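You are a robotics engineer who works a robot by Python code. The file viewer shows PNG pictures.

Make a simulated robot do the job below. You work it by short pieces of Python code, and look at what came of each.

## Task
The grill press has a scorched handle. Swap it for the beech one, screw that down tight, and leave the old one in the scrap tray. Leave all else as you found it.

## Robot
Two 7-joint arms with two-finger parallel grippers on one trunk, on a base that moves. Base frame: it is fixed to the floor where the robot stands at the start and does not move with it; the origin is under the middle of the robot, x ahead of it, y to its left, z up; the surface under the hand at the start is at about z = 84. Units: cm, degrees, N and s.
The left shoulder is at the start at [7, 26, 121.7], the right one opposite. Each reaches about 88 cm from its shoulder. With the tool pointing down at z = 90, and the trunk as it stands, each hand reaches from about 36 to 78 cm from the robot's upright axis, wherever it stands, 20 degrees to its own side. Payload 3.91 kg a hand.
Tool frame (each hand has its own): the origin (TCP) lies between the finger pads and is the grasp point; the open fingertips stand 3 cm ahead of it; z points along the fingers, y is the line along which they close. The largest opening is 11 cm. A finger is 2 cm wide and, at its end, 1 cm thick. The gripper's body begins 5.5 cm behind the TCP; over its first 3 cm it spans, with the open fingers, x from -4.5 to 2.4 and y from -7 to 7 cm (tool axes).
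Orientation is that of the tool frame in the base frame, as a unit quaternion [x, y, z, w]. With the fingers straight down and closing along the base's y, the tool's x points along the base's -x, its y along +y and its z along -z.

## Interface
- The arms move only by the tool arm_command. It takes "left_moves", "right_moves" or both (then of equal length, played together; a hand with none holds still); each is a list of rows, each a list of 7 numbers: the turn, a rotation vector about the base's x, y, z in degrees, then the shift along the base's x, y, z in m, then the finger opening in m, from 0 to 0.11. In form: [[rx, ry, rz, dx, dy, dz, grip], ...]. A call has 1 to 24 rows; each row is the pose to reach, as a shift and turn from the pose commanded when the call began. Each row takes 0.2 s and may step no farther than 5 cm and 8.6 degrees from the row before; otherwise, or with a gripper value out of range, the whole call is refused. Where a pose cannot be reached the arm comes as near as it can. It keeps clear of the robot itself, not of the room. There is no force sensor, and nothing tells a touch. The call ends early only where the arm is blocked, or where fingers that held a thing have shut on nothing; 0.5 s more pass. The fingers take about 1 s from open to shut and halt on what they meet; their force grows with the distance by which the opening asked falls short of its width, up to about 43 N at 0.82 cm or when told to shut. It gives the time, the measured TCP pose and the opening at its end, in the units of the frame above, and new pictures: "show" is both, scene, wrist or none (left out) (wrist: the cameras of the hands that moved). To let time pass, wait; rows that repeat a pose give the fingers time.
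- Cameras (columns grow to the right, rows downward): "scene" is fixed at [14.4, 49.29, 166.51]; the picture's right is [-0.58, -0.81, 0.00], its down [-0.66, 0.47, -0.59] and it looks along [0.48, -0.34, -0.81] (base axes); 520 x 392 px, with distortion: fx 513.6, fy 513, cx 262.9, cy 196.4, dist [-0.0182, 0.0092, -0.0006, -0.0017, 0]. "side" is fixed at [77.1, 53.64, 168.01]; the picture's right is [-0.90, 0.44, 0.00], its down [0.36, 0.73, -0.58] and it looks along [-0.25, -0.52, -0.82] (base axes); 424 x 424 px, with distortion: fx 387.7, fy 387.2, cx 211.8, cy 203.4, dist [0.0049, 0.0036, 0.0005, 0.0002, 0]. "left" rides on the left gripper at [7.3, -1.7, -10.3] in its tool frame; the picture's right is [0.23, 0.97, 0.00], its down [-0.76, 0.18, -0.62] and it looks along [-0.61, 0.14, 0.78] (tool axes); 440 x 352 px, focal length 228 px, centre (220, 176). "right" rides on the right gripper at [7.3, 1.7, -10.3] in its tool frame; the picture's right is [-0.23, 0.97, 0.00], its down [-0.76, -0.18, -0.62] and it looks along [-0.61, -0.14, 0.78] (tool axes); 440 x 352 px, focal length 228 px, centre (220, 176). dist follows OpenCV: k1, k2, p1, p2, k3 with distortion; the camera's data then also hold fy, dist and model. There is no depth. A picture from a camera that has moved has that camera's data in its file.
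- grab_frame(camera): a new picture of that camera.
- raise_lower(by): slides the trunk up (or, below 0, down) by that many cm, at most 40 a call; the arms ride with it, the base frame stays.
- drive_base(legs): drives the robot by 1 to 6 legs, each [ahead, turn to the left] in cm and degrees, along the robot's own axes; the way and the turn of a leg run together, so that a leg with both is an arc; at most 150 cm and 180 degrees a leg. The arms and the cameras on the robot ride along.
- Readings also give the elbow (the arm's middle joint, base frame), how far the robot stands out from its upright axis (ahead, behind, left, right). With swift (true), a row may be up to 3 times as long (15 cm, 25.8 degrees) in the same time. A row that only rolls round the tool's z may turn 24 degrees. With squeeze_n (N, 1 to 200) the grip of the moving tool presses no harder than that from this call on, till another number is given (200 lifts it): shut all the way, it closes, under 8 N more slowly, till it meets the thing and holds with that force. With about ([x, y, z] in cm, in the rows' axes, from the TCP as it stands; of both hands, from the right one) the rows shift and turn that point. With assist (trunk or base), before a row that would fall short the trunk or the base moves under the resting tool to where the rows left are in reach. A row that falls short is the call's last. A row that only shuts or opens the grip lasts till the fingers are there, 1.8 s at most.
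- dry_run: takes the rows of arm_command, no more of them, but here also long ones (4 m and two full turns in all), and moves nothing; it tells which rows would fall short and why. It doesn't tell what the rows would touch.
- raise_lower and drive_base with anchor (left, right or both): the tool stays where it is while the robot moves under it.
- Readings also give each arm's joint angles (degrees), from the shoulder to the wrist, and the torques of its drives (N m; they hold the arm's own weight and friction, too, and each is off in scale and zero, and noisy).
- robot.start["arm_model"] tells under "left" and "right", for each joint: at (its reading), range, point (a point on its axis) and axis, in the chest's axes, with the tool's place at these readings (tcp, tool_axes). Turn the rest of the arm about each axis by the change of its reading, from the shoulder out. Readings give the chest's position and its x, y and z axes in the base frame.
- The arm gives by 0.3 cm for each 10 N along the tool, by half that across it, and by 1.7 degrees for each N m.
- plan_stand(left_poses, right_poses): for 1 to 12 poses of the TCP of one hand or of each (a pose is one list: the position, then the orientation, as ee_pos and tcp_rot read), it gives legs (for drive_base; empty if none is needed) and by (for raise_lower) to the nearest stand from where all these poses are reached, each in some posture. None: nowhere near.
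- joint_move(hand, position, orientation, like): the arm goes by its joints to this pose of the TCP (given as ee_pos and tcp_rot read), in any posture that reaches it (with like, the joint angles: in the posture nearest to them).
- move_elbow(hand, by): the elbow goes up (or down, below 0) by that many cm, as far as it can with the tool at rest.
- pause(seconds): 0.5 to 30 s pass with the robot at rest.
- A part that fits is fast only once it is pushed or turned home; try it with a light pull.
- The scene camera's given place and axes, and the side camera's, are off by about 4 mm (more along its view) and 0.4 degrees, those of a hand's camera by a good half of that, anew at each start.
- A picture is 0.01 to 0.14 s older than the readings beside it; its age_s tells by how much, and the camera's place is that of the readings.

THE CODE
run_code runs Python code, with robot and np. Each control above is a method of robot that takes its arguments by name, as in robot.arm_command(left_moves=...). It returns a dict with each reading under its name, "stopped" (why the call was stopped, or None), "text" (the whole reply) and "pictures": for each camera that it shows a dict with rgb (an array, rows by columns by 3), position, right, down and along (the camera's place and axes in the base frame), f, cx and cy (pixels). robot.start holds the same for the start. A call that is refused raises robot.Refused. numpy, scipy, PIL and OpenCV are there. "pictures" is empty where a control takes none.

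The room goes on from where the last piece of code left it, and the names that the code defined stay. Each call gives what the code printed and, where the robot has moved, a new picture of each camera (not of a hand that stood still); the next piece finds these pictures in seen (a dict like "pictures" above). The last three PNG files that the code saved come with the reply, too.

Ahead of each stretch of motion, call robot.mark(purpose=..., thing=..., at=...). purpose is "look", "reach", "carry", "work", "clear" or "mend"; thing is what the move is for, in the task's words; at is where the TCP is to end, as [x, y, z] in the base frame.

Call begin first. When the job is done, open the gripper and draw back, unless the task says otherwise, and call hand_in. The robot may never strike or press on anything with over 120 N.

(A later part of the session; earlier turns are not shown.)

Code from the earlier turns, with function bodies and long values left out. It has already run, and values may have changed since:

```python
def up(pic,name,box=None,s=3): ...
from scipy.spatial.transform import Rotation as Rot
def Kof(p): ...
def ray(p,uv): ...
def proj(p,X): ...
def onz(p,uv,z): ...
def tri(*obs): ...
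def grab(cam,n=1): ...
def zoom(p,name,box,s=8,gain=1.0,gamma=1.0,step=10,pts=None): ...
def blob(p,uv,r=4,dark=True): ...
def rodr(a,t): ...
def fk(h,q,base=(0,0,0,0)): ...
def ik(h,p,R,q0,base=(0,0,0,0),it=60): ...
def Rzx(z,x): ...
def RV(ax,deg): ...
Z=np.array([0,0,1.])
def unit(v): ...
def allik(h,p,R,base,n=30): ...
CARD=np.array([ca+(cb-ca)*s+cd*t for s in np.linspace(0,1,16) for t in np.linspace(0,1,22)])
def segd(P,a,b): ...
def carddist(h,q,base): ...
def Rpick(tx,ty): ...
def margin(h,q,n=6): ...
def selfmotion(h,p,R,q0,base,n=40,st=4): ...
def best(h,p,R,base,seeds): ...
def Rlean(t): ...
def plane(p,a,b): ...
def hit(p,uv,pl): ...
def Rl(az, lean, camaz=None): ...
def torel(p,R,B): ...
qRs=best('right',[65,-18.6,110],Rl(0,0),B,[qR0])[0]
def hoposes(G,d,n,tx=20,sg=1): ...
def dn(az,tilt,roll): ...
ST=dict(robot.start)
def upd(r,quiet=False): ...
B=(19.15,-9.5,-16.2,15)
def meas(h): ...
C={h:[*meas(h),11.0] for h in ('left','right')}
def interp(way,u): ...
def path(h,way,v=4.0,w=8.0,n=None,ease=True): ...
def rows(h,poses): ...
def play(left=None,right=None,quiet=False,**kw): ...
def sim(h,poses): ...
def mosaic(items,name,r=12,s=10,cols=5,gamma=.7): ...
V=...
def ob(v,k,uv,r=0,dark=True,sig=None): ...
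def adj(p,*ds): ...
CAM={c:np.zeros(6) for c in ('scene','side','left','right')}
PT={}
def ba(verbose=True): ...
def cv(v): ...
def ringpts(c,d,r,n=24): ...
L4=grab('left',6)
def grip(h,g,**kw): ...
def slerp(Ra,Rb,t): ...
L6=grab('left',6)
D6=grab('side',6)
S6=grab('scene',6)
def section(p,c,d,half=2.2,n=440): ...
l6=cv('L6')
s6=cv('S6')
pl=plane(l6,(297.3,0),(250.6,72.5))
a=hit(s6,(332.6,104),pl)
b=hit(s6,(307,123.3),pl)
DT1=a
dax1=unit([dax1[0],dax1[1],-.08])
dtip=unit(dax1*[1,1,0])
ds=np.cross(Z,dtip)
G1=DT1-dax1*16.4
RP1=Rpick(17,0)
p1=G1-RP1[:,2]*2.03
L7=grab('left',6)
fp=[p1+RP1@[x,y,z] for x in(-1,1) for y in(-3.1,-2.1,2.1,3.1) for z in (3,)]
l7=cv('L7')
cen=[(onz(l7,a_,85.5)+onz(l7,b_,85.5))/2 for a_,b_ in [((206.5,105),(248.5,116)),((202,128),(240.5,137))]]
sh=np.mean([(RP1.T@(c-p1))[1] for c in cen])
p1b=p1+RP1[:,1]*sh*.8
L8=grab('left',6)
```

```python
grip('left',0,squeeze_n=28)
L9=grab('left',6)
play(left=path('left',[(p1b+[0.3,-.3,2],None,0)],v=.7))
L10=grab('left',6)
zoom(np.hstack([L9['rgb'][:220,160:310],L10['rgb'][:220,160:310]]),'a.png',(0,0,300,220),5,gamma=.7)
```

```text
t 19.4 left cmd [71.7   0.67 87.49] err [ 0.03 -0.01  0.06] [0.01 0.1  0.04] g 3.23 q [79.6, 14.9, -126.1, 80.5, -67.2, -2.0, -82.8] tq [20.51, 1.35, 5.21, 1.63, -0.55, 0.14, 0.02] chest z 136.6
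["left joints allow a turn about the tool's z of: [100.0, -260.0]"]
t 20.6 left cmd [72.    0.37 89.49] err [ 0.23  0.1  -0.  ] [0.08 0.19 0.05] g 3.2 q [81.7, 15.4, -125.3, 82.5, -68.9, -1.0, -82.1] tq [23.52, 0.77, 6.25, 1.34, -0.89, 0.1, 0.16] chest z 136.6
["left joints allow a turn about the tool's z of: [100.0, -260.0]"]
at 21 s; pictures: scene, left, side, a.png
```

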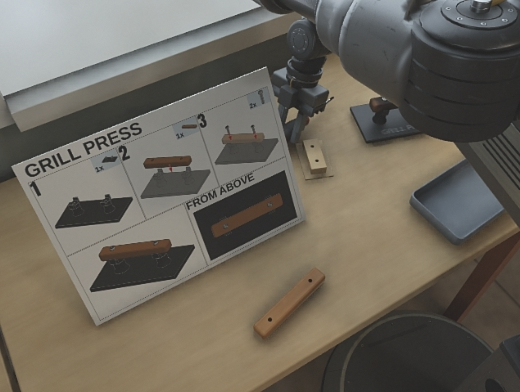

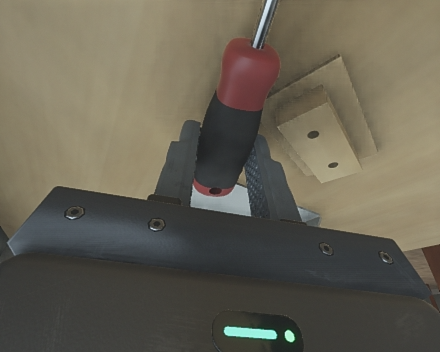

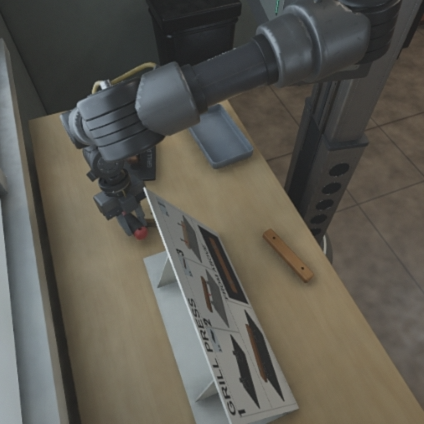

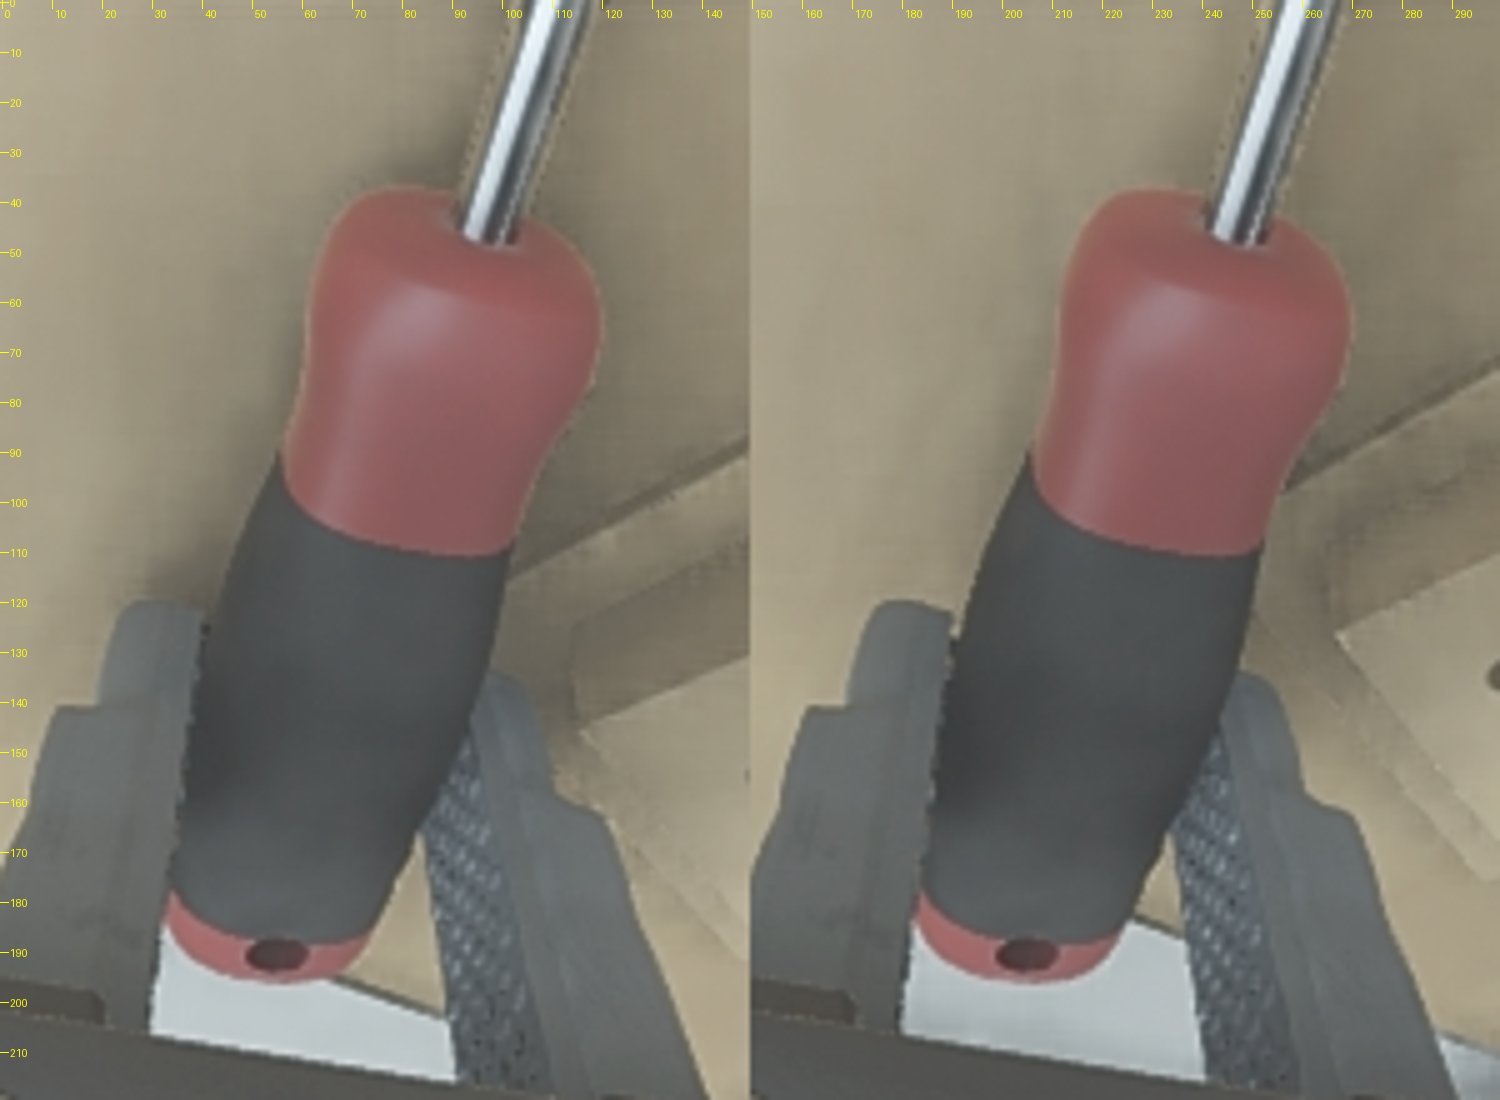

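```python
dT=unit((RP1.T@dax1)*[1,0,1]);GT=np.array([0,0,2.07]);txe=np.degrees(np.arctan2(-dT[2],dT[0]));print(txe)
G=np.array([61,-28,116.]);d,n=dn(70,58,5)
pL,RL,pR,RR=hoposes(G,d,n,txe,-1);pL=G-RL@GT
ps=path('left',[([72,-4,99],slerp(RP1,RL,.08),0,2.5),([67,-15,109],slerp(RP1,RL,.4),0),(pL,RL,0)],w=8.4)
sim('left',ps)
tips=np.array([p+R@(GT+dT*16.4) for p,R,g in ps]);print(tips.round()[::2])
cl=min(segd(CARD,p+R@(GT+dT*16.4),p+R@(GT-dT*4.6)) for p,R,g in ps);print(cl)
assert cl>7 and tips[:,0].max()<88
robot.mark(purpose='carry',thing='screwdriver',at=pL.tolist())
play(left=ps)
L11=grab('left',6);D11=grab('side',6);S11=grab('scene',6);R11=grab('right',6)
zoom(np.hstack([L10['rgb'][:220,160:310],L11['rgb'][:220,160:310]]),'a.png',(0,0,300,220),4,gamma=.7)
```

```text
12.406817604140109
sim left 22 maxerr 0.0 margin 0 card 11 [ 76.  18. -67. 106. -68.   4.  80.]
every row is in reach
[[ 76. -15.  87.]
 [ 77. -17.  91.]
 [ 78. -19.  96.]
 [ 80. -20.  98.]
 [ 81. -21. 101.]
 [ 81. -20. 103.]
 [ 80. -19. 103.]
 [ 78. -17. 104.]
 [ 75. -15. 105.]
 [ 72. -15. 106.]
 [ 67. -15. 107.]]
11.63416767173573
t 25.4 left cmd [ 61.66 -26.7  117.47] err [ 0.37  0.02 -0.04] [ 0.09 -0.11 -0.1 ] g 3.2 q [81.6, 20.0, -76.5, 106.0, -59.3, 7.0, 81.8] tq [21.24, 0.46, 9.57, 2.06, 1.34, 0.2, 0.11] chest z 136.59
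["left joints allow a turn about the tool's z of: [260.0, -90.0]"]
at 25 s; pictures: scene, left, side, a.png
```

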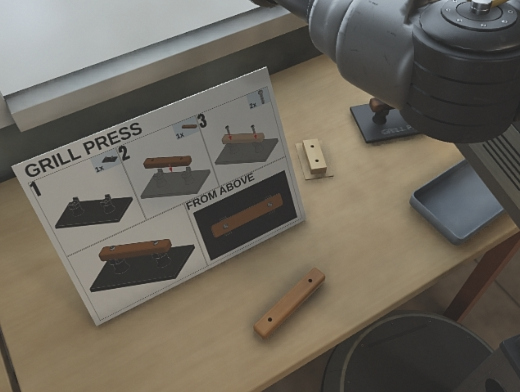

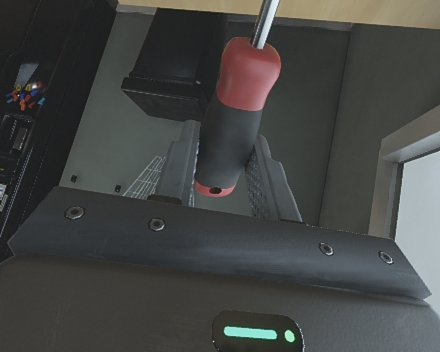

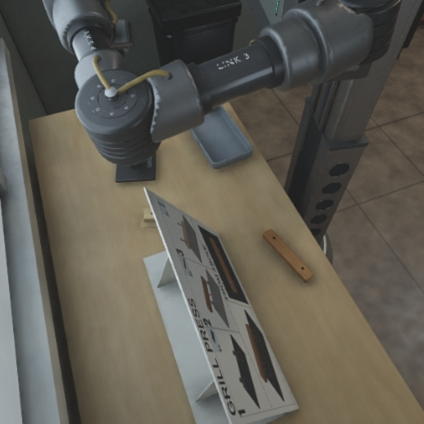

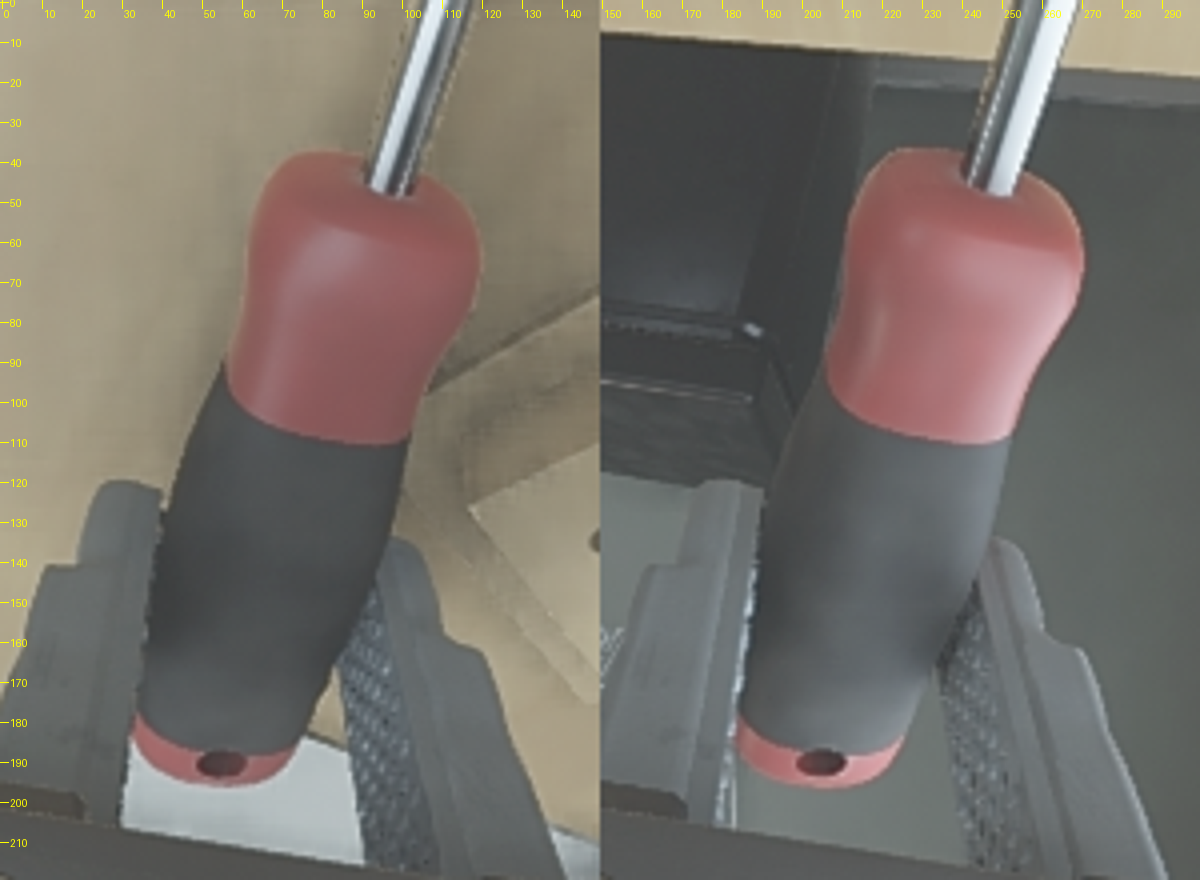

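```python
print(carddist('left',ST['left_joint angles'],B),ST['left_elbow'])
pre=G-d*15
qt=best('right',pre,RR,B,[qRs])[0];q0=np.array(ST['right_joint angles']);print(qt)
pl_,Rl_,ptl,_=fk('left',ST['left_joint angles'],B)
for t in np.linspace(0,1,9):
    p,R,pts,_=fk('right',q0+(qt-q0)*t,B);print(p.round(),pts[3].round(),pts[5].round(),round(np.linalg.norm(p-(G-d*4.6)),1))
qf,e=ik('right',G,RR,qt,B);print(qf,e)
```

```text
21.028440475709886 [70.35, 13.16, 132.03]
[ 61.056  57.827 -42.854 124.363 -61.336  21.428  -9.771]
[ 46. -55. 124.] [ 26. -66. 159.] [ 46. -55. 143.] 27.2
[ 45. -58. 125.] [ 19. -69. 157.] [ 43. -60. 144.] 31.5
[ 44. -61. 125.] [ 14. -71. 153.] [ 39. -64. 143.] 33.7
[ 43. -61. 124.] [ 11. -72. 147.] [ 37. -66. 141.] 33.8
[ 45. -59. 122.] [ 10. -73. 141.] [ 37. -67. 138.] 31.7
[ 47. -56. 121.] [ 12. -74. 135.] [ 39. -66. 135.] 27.7
[ 51. -52. 121.] [ 16. -74. 131.] [ 42. -64. 133.] 22.2
[ 54. -46. 122.] [ 23. -73. 128.] [ 47. -60. 133.] 16.0
[ 57. -40. 124.] [ 29. -72. 128.] [ 51. -55. 134.] 10.4
[ 56.116  38.832 -52.096 121.315 -59.216  -0.12  -12.006] 0.001080398427351429
at 25 s; pictures: none, as the robot has not moved
```

```python
robot.mark(purpose='reach',thing='screwdriver',at=pre.tolist())
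r=upd(robot.joint_move(hand='right',position=pre.tolist(),orientation=Rot.from_matrix(RR).as_quat().tolist(),like=qt.tolist()))
C['right']=[pre.copy(),RR.copy(),11.0];print(pre,meas('right')[0]-pre,meas('left')[0]-C['left'][0])
R12=grab('right',6);L12=grab('left',6);r12=adj(R12,CAM['right']);l12=adj(L12,CAM['left'])
pl_,Rl_=meas('left');pr_,Rr_=meas('right')
ax=[pl_+Rl_@(GT+dT*s) for s in (-4.6,0,6.3,11,16.4)]
zoom(R12,'a.png',(130,0,330,200),6,gamma=.7,pts=proj(r12,ax))
zoom(L12,'b.png',(110,40,330,240),5,gamma=.7,pts=proj(l12,ax[:3]))
```

```text
t 29.0 stopped: None
  left [62.0, -26.69, 117.42] [0.762, 0.525, -0.332, 0.183] g 3.2 q [81.3, 19.9, -76.2, 106.0, -59.6, 6.9, 81.6] el [70.41, 12.99, 132.12]
  right [56.79, -40.08, 123.92] [0.853, -0.19, 0.064, -0.482] g 11.0 q [60.9, 57.5, -42.1, 123.8, -62.0, 21.8, -10.1] el [29.56, -71.62, 127.93]
  chest [19.0, -9.28, 136.63]
[ 56.649 -39.954 123.949] [ 0.141 -0.126 -0.029] [ 0.34   0.013 -0.052]
at 29 s; pictures: scene, right, side, a.png, b.png
```

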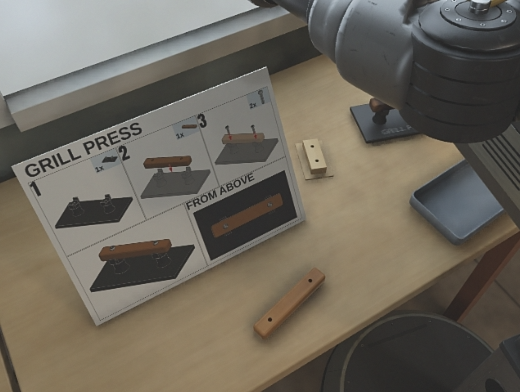

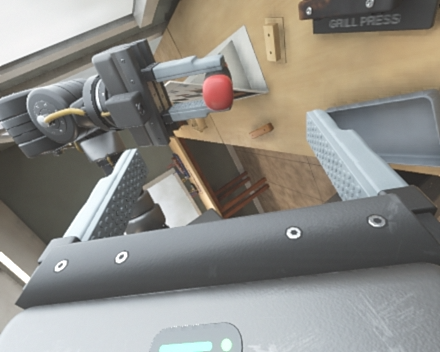

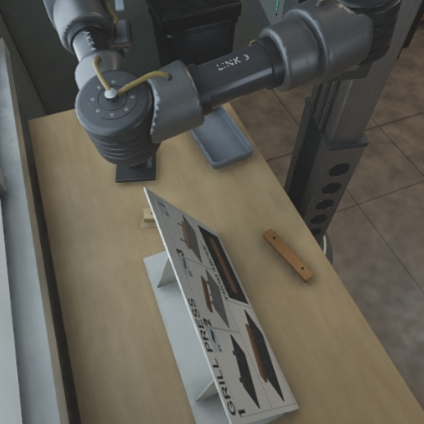

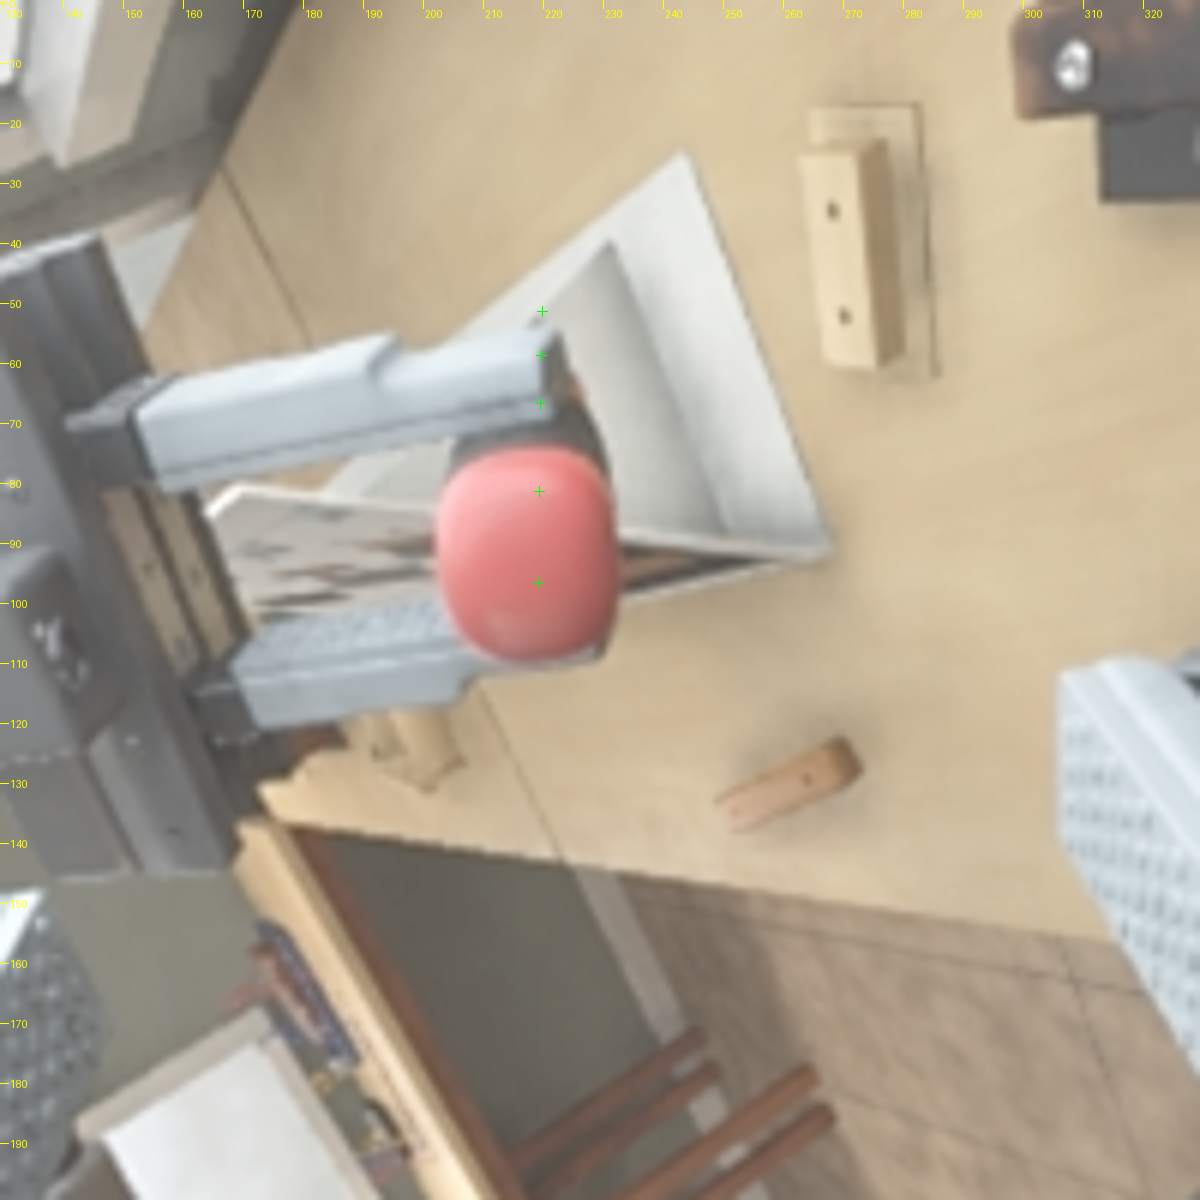

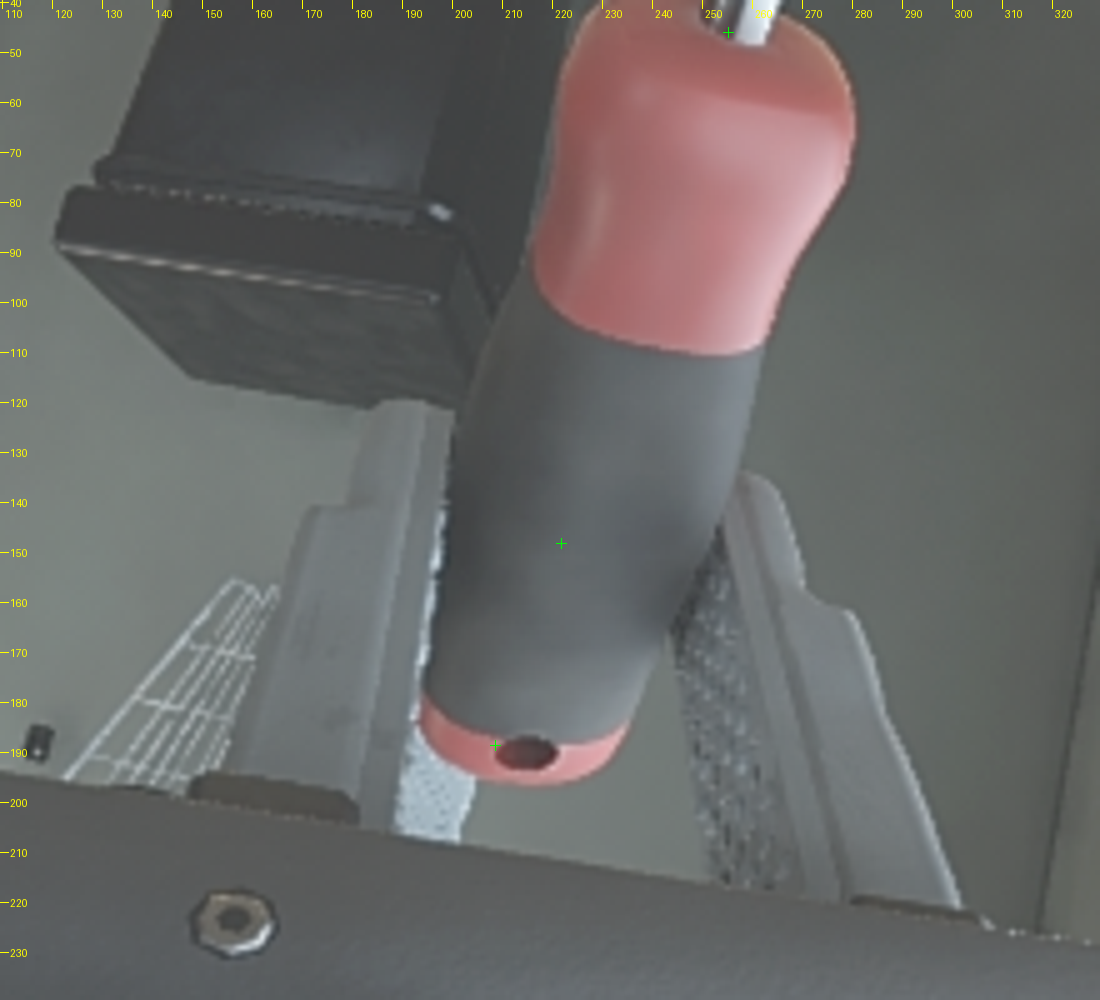

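```python
dm=Rl_@dT;Gm=pl_+Rl_@GT
errR=pr_-C['right'][0]
tgt=Gm+dm*.6-errR+n*.1
print(tgt,np.degrees(np.arccos(dm@Rr_[:,2])),Rl_[:,1]@Rr_[:,1])
ps=path('right',[(tgt-d*9,RR,5,2.2),(tgt,RR,4.8,2.0)])
print(robot.dry_run(right_moves=rows('right',ps))['text'])
ps=path('right',[(tgt-d*5.5,RR,4.8,2.2)])
robot.mark(purpose='reach',thing='screwdriver',at=tgt.tolist())
play(right=ps)
R13=grab('right',6);L13=grab('left',6);r13=adj(R13,CAM['right']);l13=adj(L13,CAM['left'])
pl_,Rl_=meas('left');pr_,Rr_=meas('right')
zoom(R13,'a.png',(130,20,330,220),6,gamma=.9,pts=proj(r13,[pr_+Rr_[:,2]*s for s in (0,2,5,11,16,21.3)]))
zoom(L13,'b.png',(110,40,330,240),5,gamma=.7,pts=proj(l13,[pr_+Rr_@[x,y,3] for x in(-1,1) for y in(-2.4,2.4)]))
```

```text
[ 61.41  -27.337 115.741] 0.14113671816649284 -0.005995870030348963
every row is in reach
t 30.6 right cmd [ 59.81 -31.72 118.66] err [0.03 0.02 0.04] [0.21 0.07 0.09] g 4.76 q [57.9, 44.4, -48.2, 122.9, -60.9, 6.7, -10.2] tq [17.41, 4.82, 8.42, 1.3, 1.67, 0.01, -0.18] chest z 136.63
["right joints allow a turn about the tool's z of: [180.0, -160.0]"]
at 31 s; pictures: scene, right, side, a.png, b.png
```

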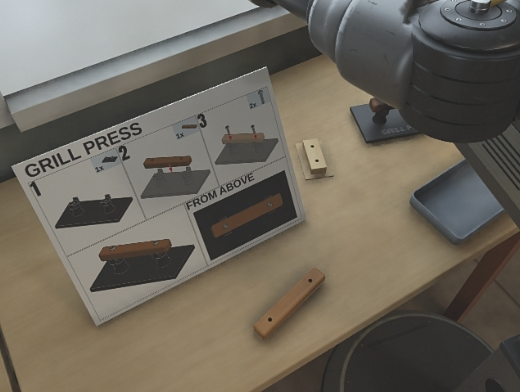

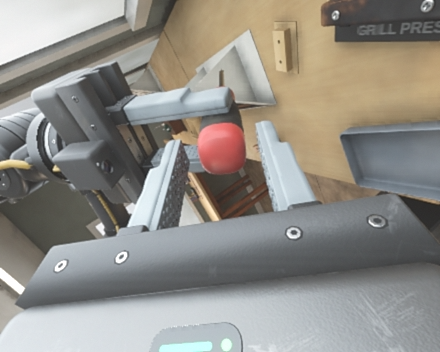

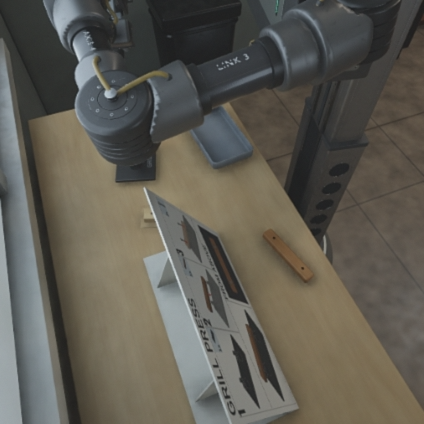

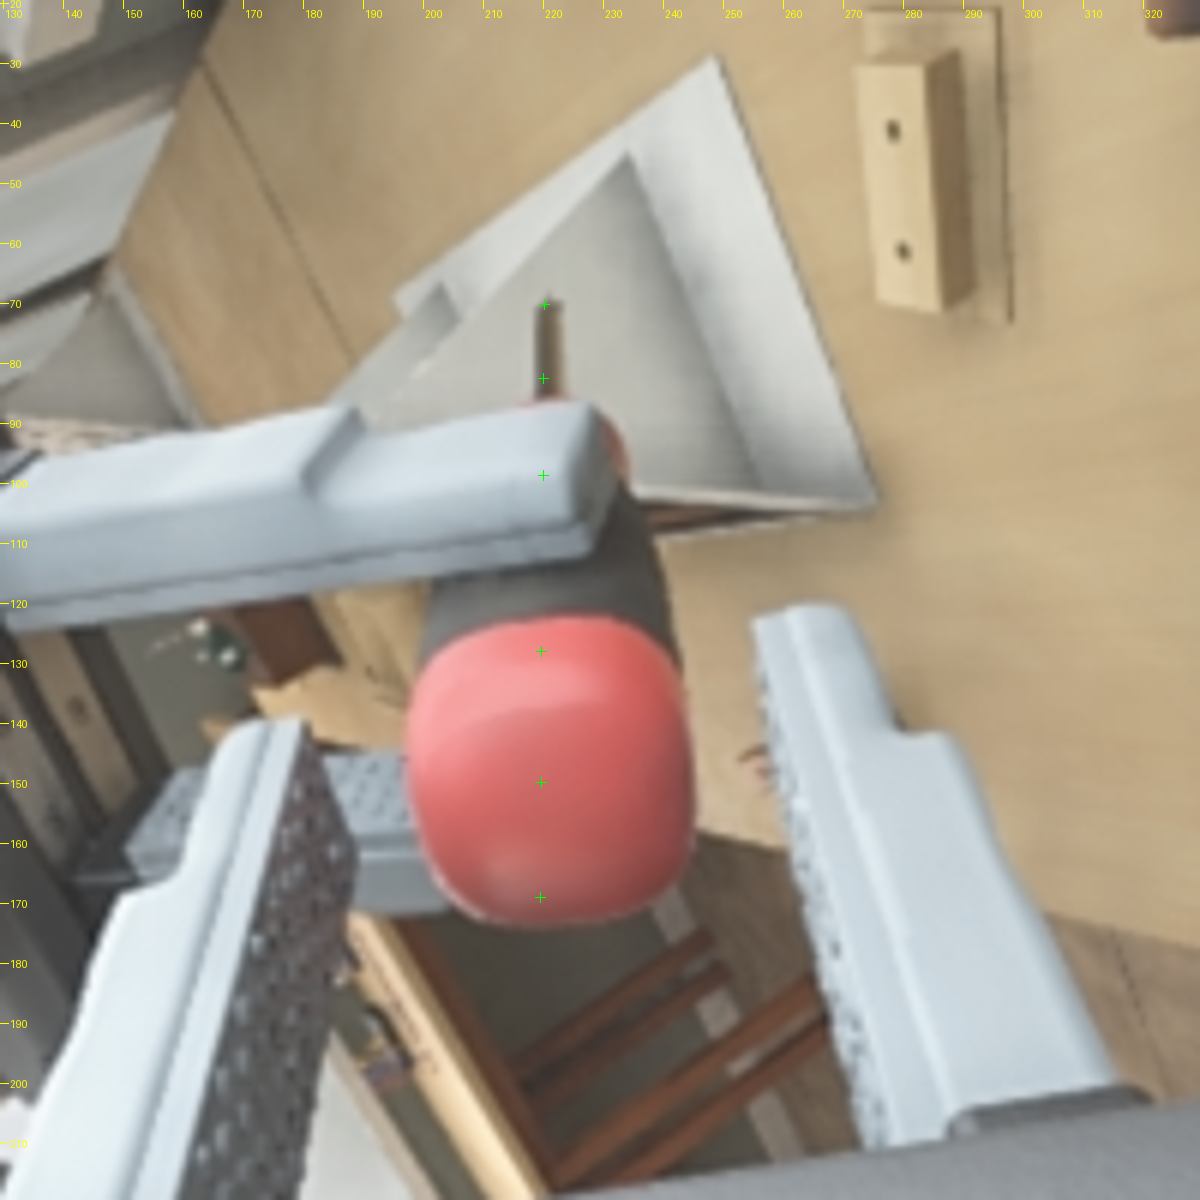

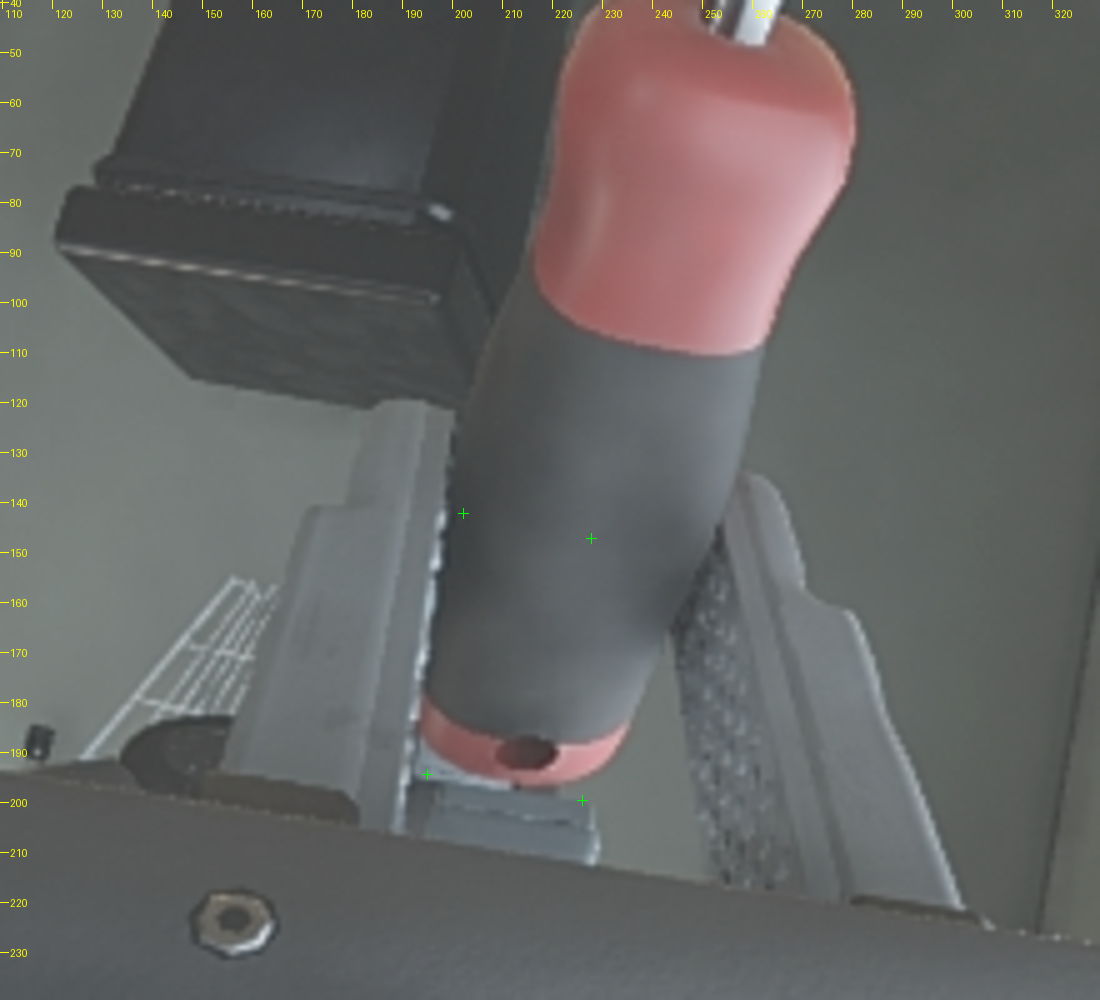

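```python
tgt2=tgt+RR[:,1]*.05
play(right=path('right',[(tgt2,RR,4.3,1.6)]))
R14=grab('right',4);L14=grab('left',4)
grip('right',0)
R15=grab('right',4);L15=grab('left',4)
zoom(np.hstack([R14['rgb'][50:240,140:300],R15['rgb'][50:240,140:300]]),'a.png',(0,0,320,190),5,gamma=.9)
zoom(np.hstack([L13['rgb'][:230,160:310],L14['rgb'][:230,160:310],L15['rgb'][:230,160:310]]),'b.png',(0,0,450,230),3.5,gamma=.7)
```

```text
t 32.1 right cmd [ 61.4  -27.36 115.7 ] err [-0.05 -0.07 -0.11] [-0.03 -0.3   0.14] g 4.47 q [55.9, 37.5, -51.7, 120.2, -59.8, -0.6, -12.8] tq [18.4, 3.21, 8.41, 2.08, 1.6, 0.09, -0.19] chest z 136.63
["right joints allow a turn about the tool's z of: [180.0, -160.0]"]
t 33.0 right cmd [ 61.4  -27.36 115.7 ] err [-0.06 -0.03 -0.14] [-0.03 -0.3   0.14] g 2.91 q [55.9, 37.4, -51.8, 120.2, -59.8, -0.7, -12.8] tq [18.42, 3.97, 7.99, 1.58, 1.33, 0.02, -0.21] chest z 136.63
["right joints allow a turn about the tool's z of: [180.0, -160.0]"]
at 33 s; pictures: scene, right, side, a.png, b.png
```

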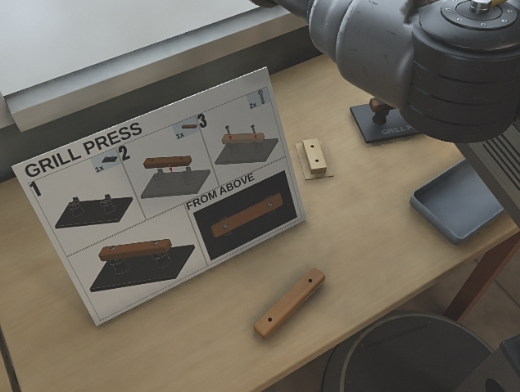

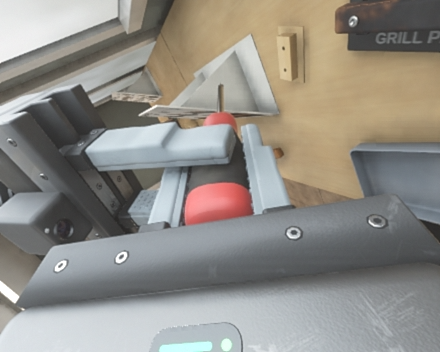

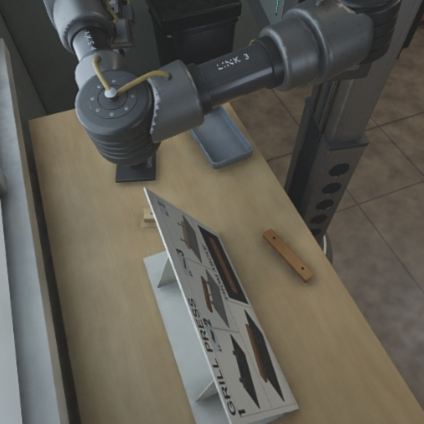

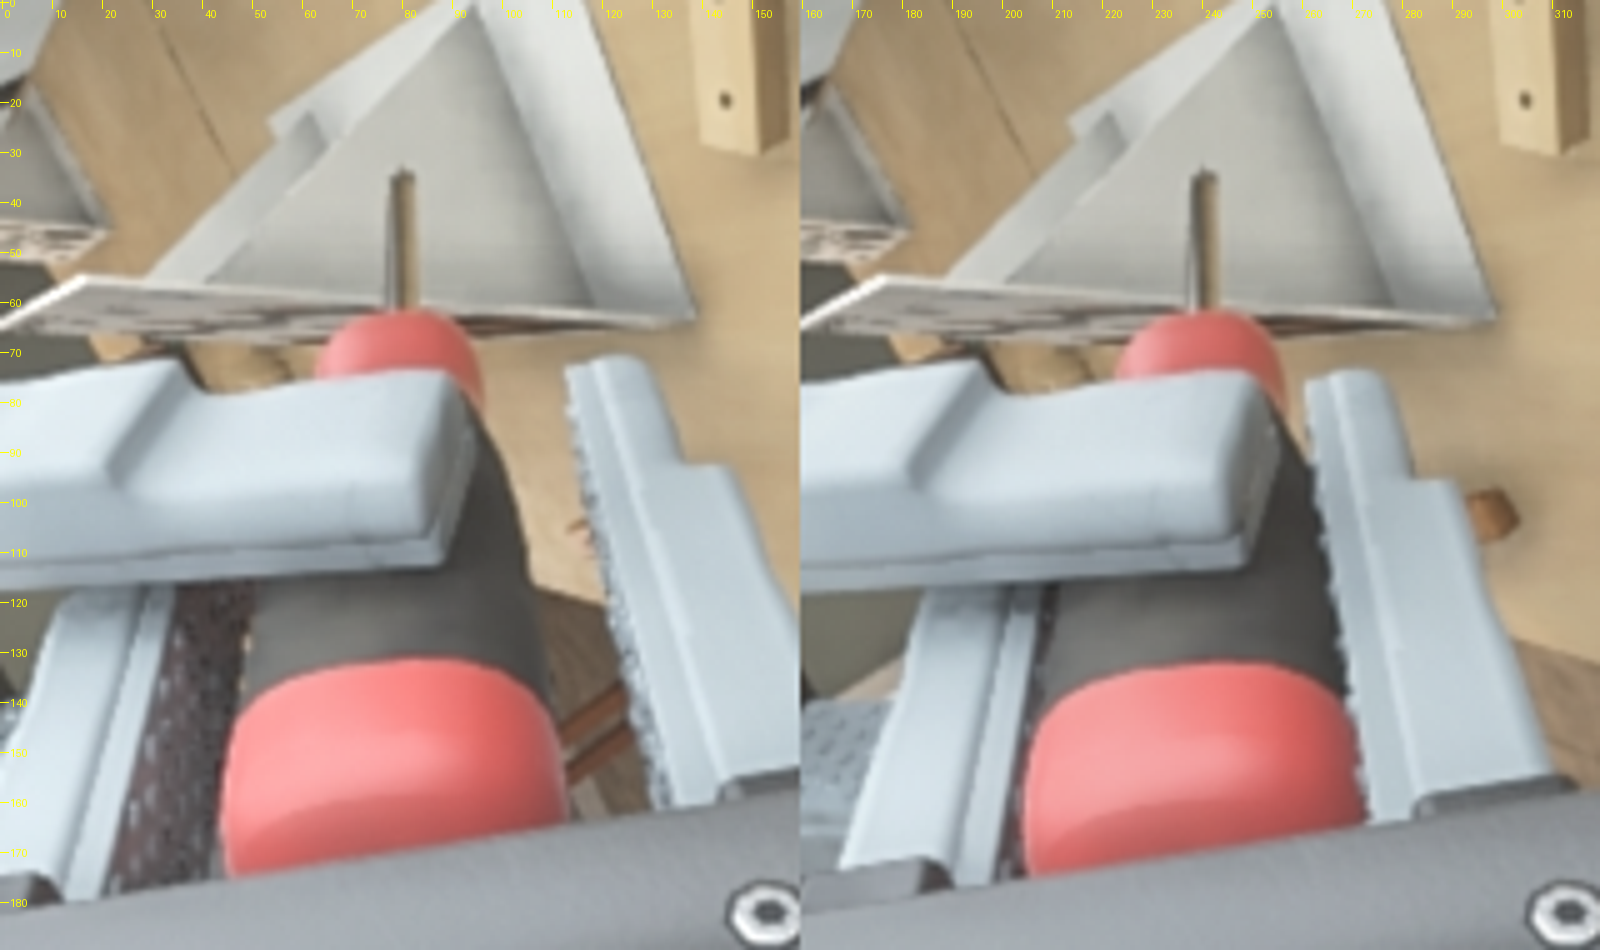

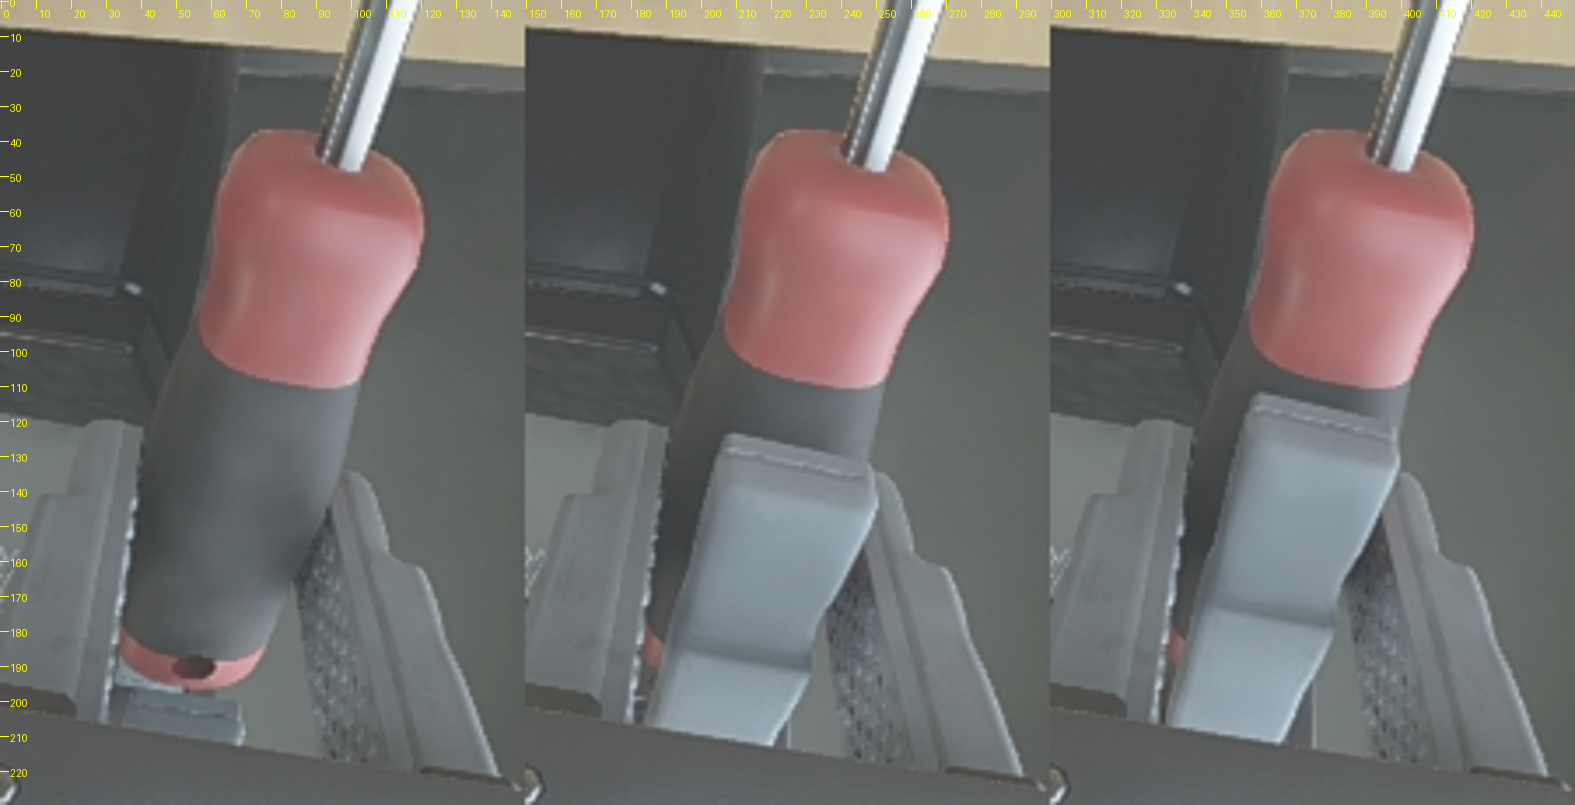

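```python
HO=dict(L=[C['left'][0].copy(),C['left'][1].copy()],R=[C['right'][0].copy(),C['right'][1].copy()],Lm=meas('left'),Rm=meas('right'))
TIP=np.array([0,0,15.85])
def spheres(h,q,drv=False):
    p,R,pts,_=fk(h,q,B);S=[]
    for t in np.linspace(0,1,6): S.append((*(pts[1]+(pts[3]-pts[1])*t),5))
    for t in np.linspace(0,1,6): S.append((*(pts[3]+(pts[4]-pts[3])*t),5))
    S.append((*pts[5],5))
    for v,r_ in [((0,0,-13),4.5),((0,3.5,-8.5),3.7),((0,-3.5,-8.5),3.7),((-2.5,0,-7.5),2.7),((7.3,0,-10.3),3),((0,0,-2.5),3),((0,0,1.5),2.2)]: S.append((*(p+R@v),r_))
    if drv:
        for z in (5,8,10,12,14,15.5): S.append((*(p+R@[0,0,z]),1.3 if z<6 else .5))
    return np.array(S)
def gap(ql,qr):
    a=spheres('left',ql);b=spheres('right',qr,True);return (np.linalg.norm(a[:,None,:3]-b[None,:,:3],axis=2)-a[:,None,3]-b[None,:,3]).min()
def iktrack(h,p,R,q):
    q,e=ik(h,p,R,q,B)
    if e<.05: q=max(selfmotion(h,p,R,q,B,2,4),key=lambda q:margin(h,q))
    return q,e
def sim2(pl=None,pr=None,show=False):
    ql=np.array(ST['left_joint angles']);qr=np.array(ST['right_joint angles']);n=max(len(pl or []),len(pr or []));o=[]
    for i in range(n):
        el=er=0
        if pl: p,R,g=pl[min(i,len(pl)-1)];ql,el=iktrack('left',p,R,ql)
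        if pr: p,R,g=pr[min(i,len(pr)-1)];qr,er=iktrack('right',p,R,qr)
        o.append((max(el,er),margin('left',ql,7),margin('right',qr,7),carddist('left',ql,B),gap(ql,qr)))
    o=np.array(o);print(n,'rows; err %.2f marginL %.0f marginR %.0f card %.1f gap %.1f'%(o[:,0].max(),*o[:,1:].min(0)),ql.round(),qr.round())
    if show: print(o[:,4].round(1))
    k=-(-n//24);kw={}
    for h,ps in (('left',pl),('right',pr)):
        if ps: ps=ps+[ps[-1]]*(n-len(ps));kw[h+'_moves']=rows(h,ps[::-k][::-1])
    try: print(robot.dry_run(**kw)['text'])
    except Exception as e: print(e)
def azv(a): return np.array([np.cos(np.radians(a)),np.sin(np.radians(a)),0])
for k in ('s1','s2'):
    qr=best('right',PT[k]+[0,0,15.8],Rl(-125,0),B,[qRs])[0];print(k,qr.round())
    for nm,p,R in [('pick',PT[k]+[0,0,3.2],Rl(150,15,185)),('pick',PT[k]+[0,0,3.2],Rl(175,12,175)),('wait',PT[k]+azv(165)*10+[0,0,4],Rl(150,30,180)),('wait',PT[k]+azv(150)*9+[0,0,4],Rl(150,35,172))]:
        q=best('left',p,R,B,[[90,0,-110,100,-60,0,-150]])[0]
        if q is None: print(nm,None);continue
        print('  ',nm,q.round(),round(carddist('left',q,B)),[round(gap(q,np.r_[qr[:6],a]),1) for a in (-150,-90,0,90,150)])
```

```text
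s1 [ 101.   -7. -113.   91.  -66.   11.  117.]
   pick [  86.    2. -121.  101.  -58.  -24. -152.] 20 [np.float64(-5.8), np.float64(-5.8), np.float64(-5.8), np.float64(-5.8), np.float64(-5.8)]
   pick [  88.   -3. -123.   97.  -61.  -17. -159.] 23 [np.float64(-5.9), np.float64(-6.1), np.float64(-5.9), np.float64(-6.1), np.float64(-5.9)]
   wait [  87.  -16. -134.  123.  -74.  -50. -108.] 26 [np.float64(0.4), np.float64(0.4), np.float64(0.4), np.float64(0.4), np.float64(0.4)]
   wait [  86.  -17. -140.  124.  -78.  -57. -108.] 24 [np.float64(0.2), np.float64(0.2), np.float64(0.2), np.float64(0.2), np.float64(0.2)]
s2 [ 105.    6. -119.  108.  -59.    7.  119.]
   pick [  78.   -9. -109.   86.  -70.  -25. -154.] 23 [np.float64(-5.9), np.float64(-5.9), np.float64(-5.9), np.float64(-5.9), np.float64(-5.9)]
   pick [  80.  -14. -112.   80.  -73.  -18. -163.] 26 [np.float64(-6.1), np.float64(-6.1), np.float64(-6.1), np.float64(-6.1), np.float64(-6.1)]
   wait [  79.  -22. -121.  107.  -84.  -44. -116.] 28 [np.float64(1.1), np.float64(4.2), np.float64(4.2), np.float64(4.2), np.float64(4.2)]
   wait [  81.  -23. -128.  111.  -84.  -49. -117.] 29 [np.float64(1.6), np.float64(4.6), np.float64(4.8), np.float64(4.8), np.float64(4.8)]
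at 33 s; pictures: none, as the robot has not moved
```

```python
hax=unit((PT['s1']-PT['s2'])*[1,1,0]);haz=np.degrees(np.arctan2(hax[1],hax[0]));print(haz)
qr1=best('right',PT['s1']+[0,0,15.8],Rl(-125,0),B,[qRs])[0];qr2=best('right',PT['s2']+[0,0,15.8],Rl(-125,0),B,[qRs])[0]
def ev(nm,p,R,seed=[90,10,-110,100,-60,0,-150]):
    q=best('left',p,R,B,[seed])[0]
    if q is None: print(nm,None);return
    c=selfmotion('left',np.array(p),R,q,B);cd_=[carddist('left',k,B) for k in c]
    cam=dict(position=p+R@[7.3,-1.7,-10.3],right=R@[.227,.974,0],down=R@[-.762,.177,-.623],along=R@[-.607,.142,.782],f=227.6,cx=220,cy=176)
    print(nm,q.round(),'card %.1f (%.1f..%.1f)'%(carddist('left',q,B),min(cd_),max(cd_)),'gap %.1f %.1f'%tuple(min(gap(q,np.r_[qq[:6],a]) for a in range(-150,151,30)) for qq in (qr1,qr2)),proj(cam,[PT['s1'],PT['s2']]).round().tolist(),round(np.linalg.norm(cam['position']-PT['s1'])))
for l in (40,50,60):
    R=Rl(haz,l,haz+180);ev('hold%d'%l,PT['s1']+hax*1.5-[0,0,1.2]-R[:,2]*2.3,R)
    R=Rl(haz,l,haz);ev('holdb%d'%l,PT['s1']+hax*1.5-[0,0,1.2]-R[:,2]*2.3,R,[80,30,-100,100,-40,10,60])
for az,dist,l,caz,z in [(120,12,20,160,4),(110,10,30,150,4),(120,8,35,150,3),(130,8,35,150,3),(120,6,45,150,2),(135,6,45,150,2),(120,6,50,140,2)]:
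    ev('wait%s'%((az,dist,l,caz),),PT['s1']+azv(az)*dist+[0,0,z],Rl(az,l,caz))
```

```text
68.38220758619923
hold40 [  65.   30. -100.   93.  -36.    3. -131.] card 3.6 (1.9..9.3) gap -1.0 8.7 [[227.0, 117.0], [256.0, -43.0]] 14
holdb40 [  66.   30. -101.   93.  -36.    3.   50.] card 3.7 (1.9..9.4) gap -0.5 9.3 [[214.0, 168.0], [201.0, 187.0]] 16
hold50 [  58.   33.  -93.   89.  -33.   11. -138.] card 0.3 (0.3..6.1) gap -0.4 9.4 [[227.0, 115.0], [247.0, -15.0]] 14
holdb50 [ 59.  33. -95.  89. -32.  12.  42.] card 0.3 (0.3..6.2) gap -0.4 9.4 [[214.0, 165.0], [203.0, 170.0]] 16
hold60 [  54.   34.  -91.   84.  -28.   22. -143.] card 0.3 (0.1..3.4) gap -0.3 9.5 [[227.0, 114.0], [240.0, 10.0]] 14
holdb60 [ 55.  34. -93.  84. -27.  22.  38.] card 0.2 (0.1..3.3) gap -0.3 9.5 [[214.0, 161.0], [207.0, 152.0]] 16
wait(120, 12, 20, 160) None
wait(110, 10, 30, 150) None
wait(120, 8, 35, 150) None
wait(130, 8, 35, 150) None
wait(120, 6, 45, 150) None
wait(135, 6, 45, 150) None
wait(120, 6, 50, 140) None
at 33 s; pictures: none, as the robot has not moved
```

```python
for az,dist,l,caz,z in [(120,12,20,170,4),(110,10,30,170,4),(120,8,35,170,3),(130,8,35,165,3),(120,6,45,165,2),(125,7,42,165,2),(135,6,45,165,2),(115,6,50,160,2),(110,7,45,165,2)]:
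    ev('wait%s'%((az,dist,l,caz),),PT['s1']+azv(az)*dist+[0,0,z],Rl(az,l,caz),[90,0,-130,120,-60,-40,-130])
for az,dist,l,caz,z in [(110,8,35,110,3),(105,6,45,105,2)]:
    ev('waitB%s'%((az,dist,l,caz),),PT['s1']+azv(az)*dist+[0,0,z],Rl(az,l,caz),[80,30,-100,100,-40,-10,130])
```

```text
wait(120, 12, 20, 170) [  80.   23. -119.  127.  -53.  -42. -172.] card 12.3 (12.3..16.0) gap 2.2 10.7 [[127.0, 156.0], [26.0, 102.0]] 23
wait(110, 10, 30, 170) None
wait(120, 8, 35, 170) None
wait(130, 8, 35, 165) None
wait(120, 6, 45, 165) None
wait(125, 7, 42, 165) None
wait(135, 6, 45, 165) None
wait(115, 6, 50, 160) None
wait(110, 7, 45, 165) None
waitB(110, 8, 35, 110) [ 34.  35. -59. 119. -59. -46.  81.] card 8.9 (8.3..10.3) gap 4.4 13.3 [[208.0, 162.0], [145.0, 172.0]] 21
waitB(105, 6, 45, 105) [ 18.  31. -41. 114. -51. -38.  52.] card 6.0 (5.2..6.8) gap 2.3 11.6 [[212.0, 153.0], [152.0, 156.0]] 19
at 33 s; pictures: none, as the robot has not moved
```

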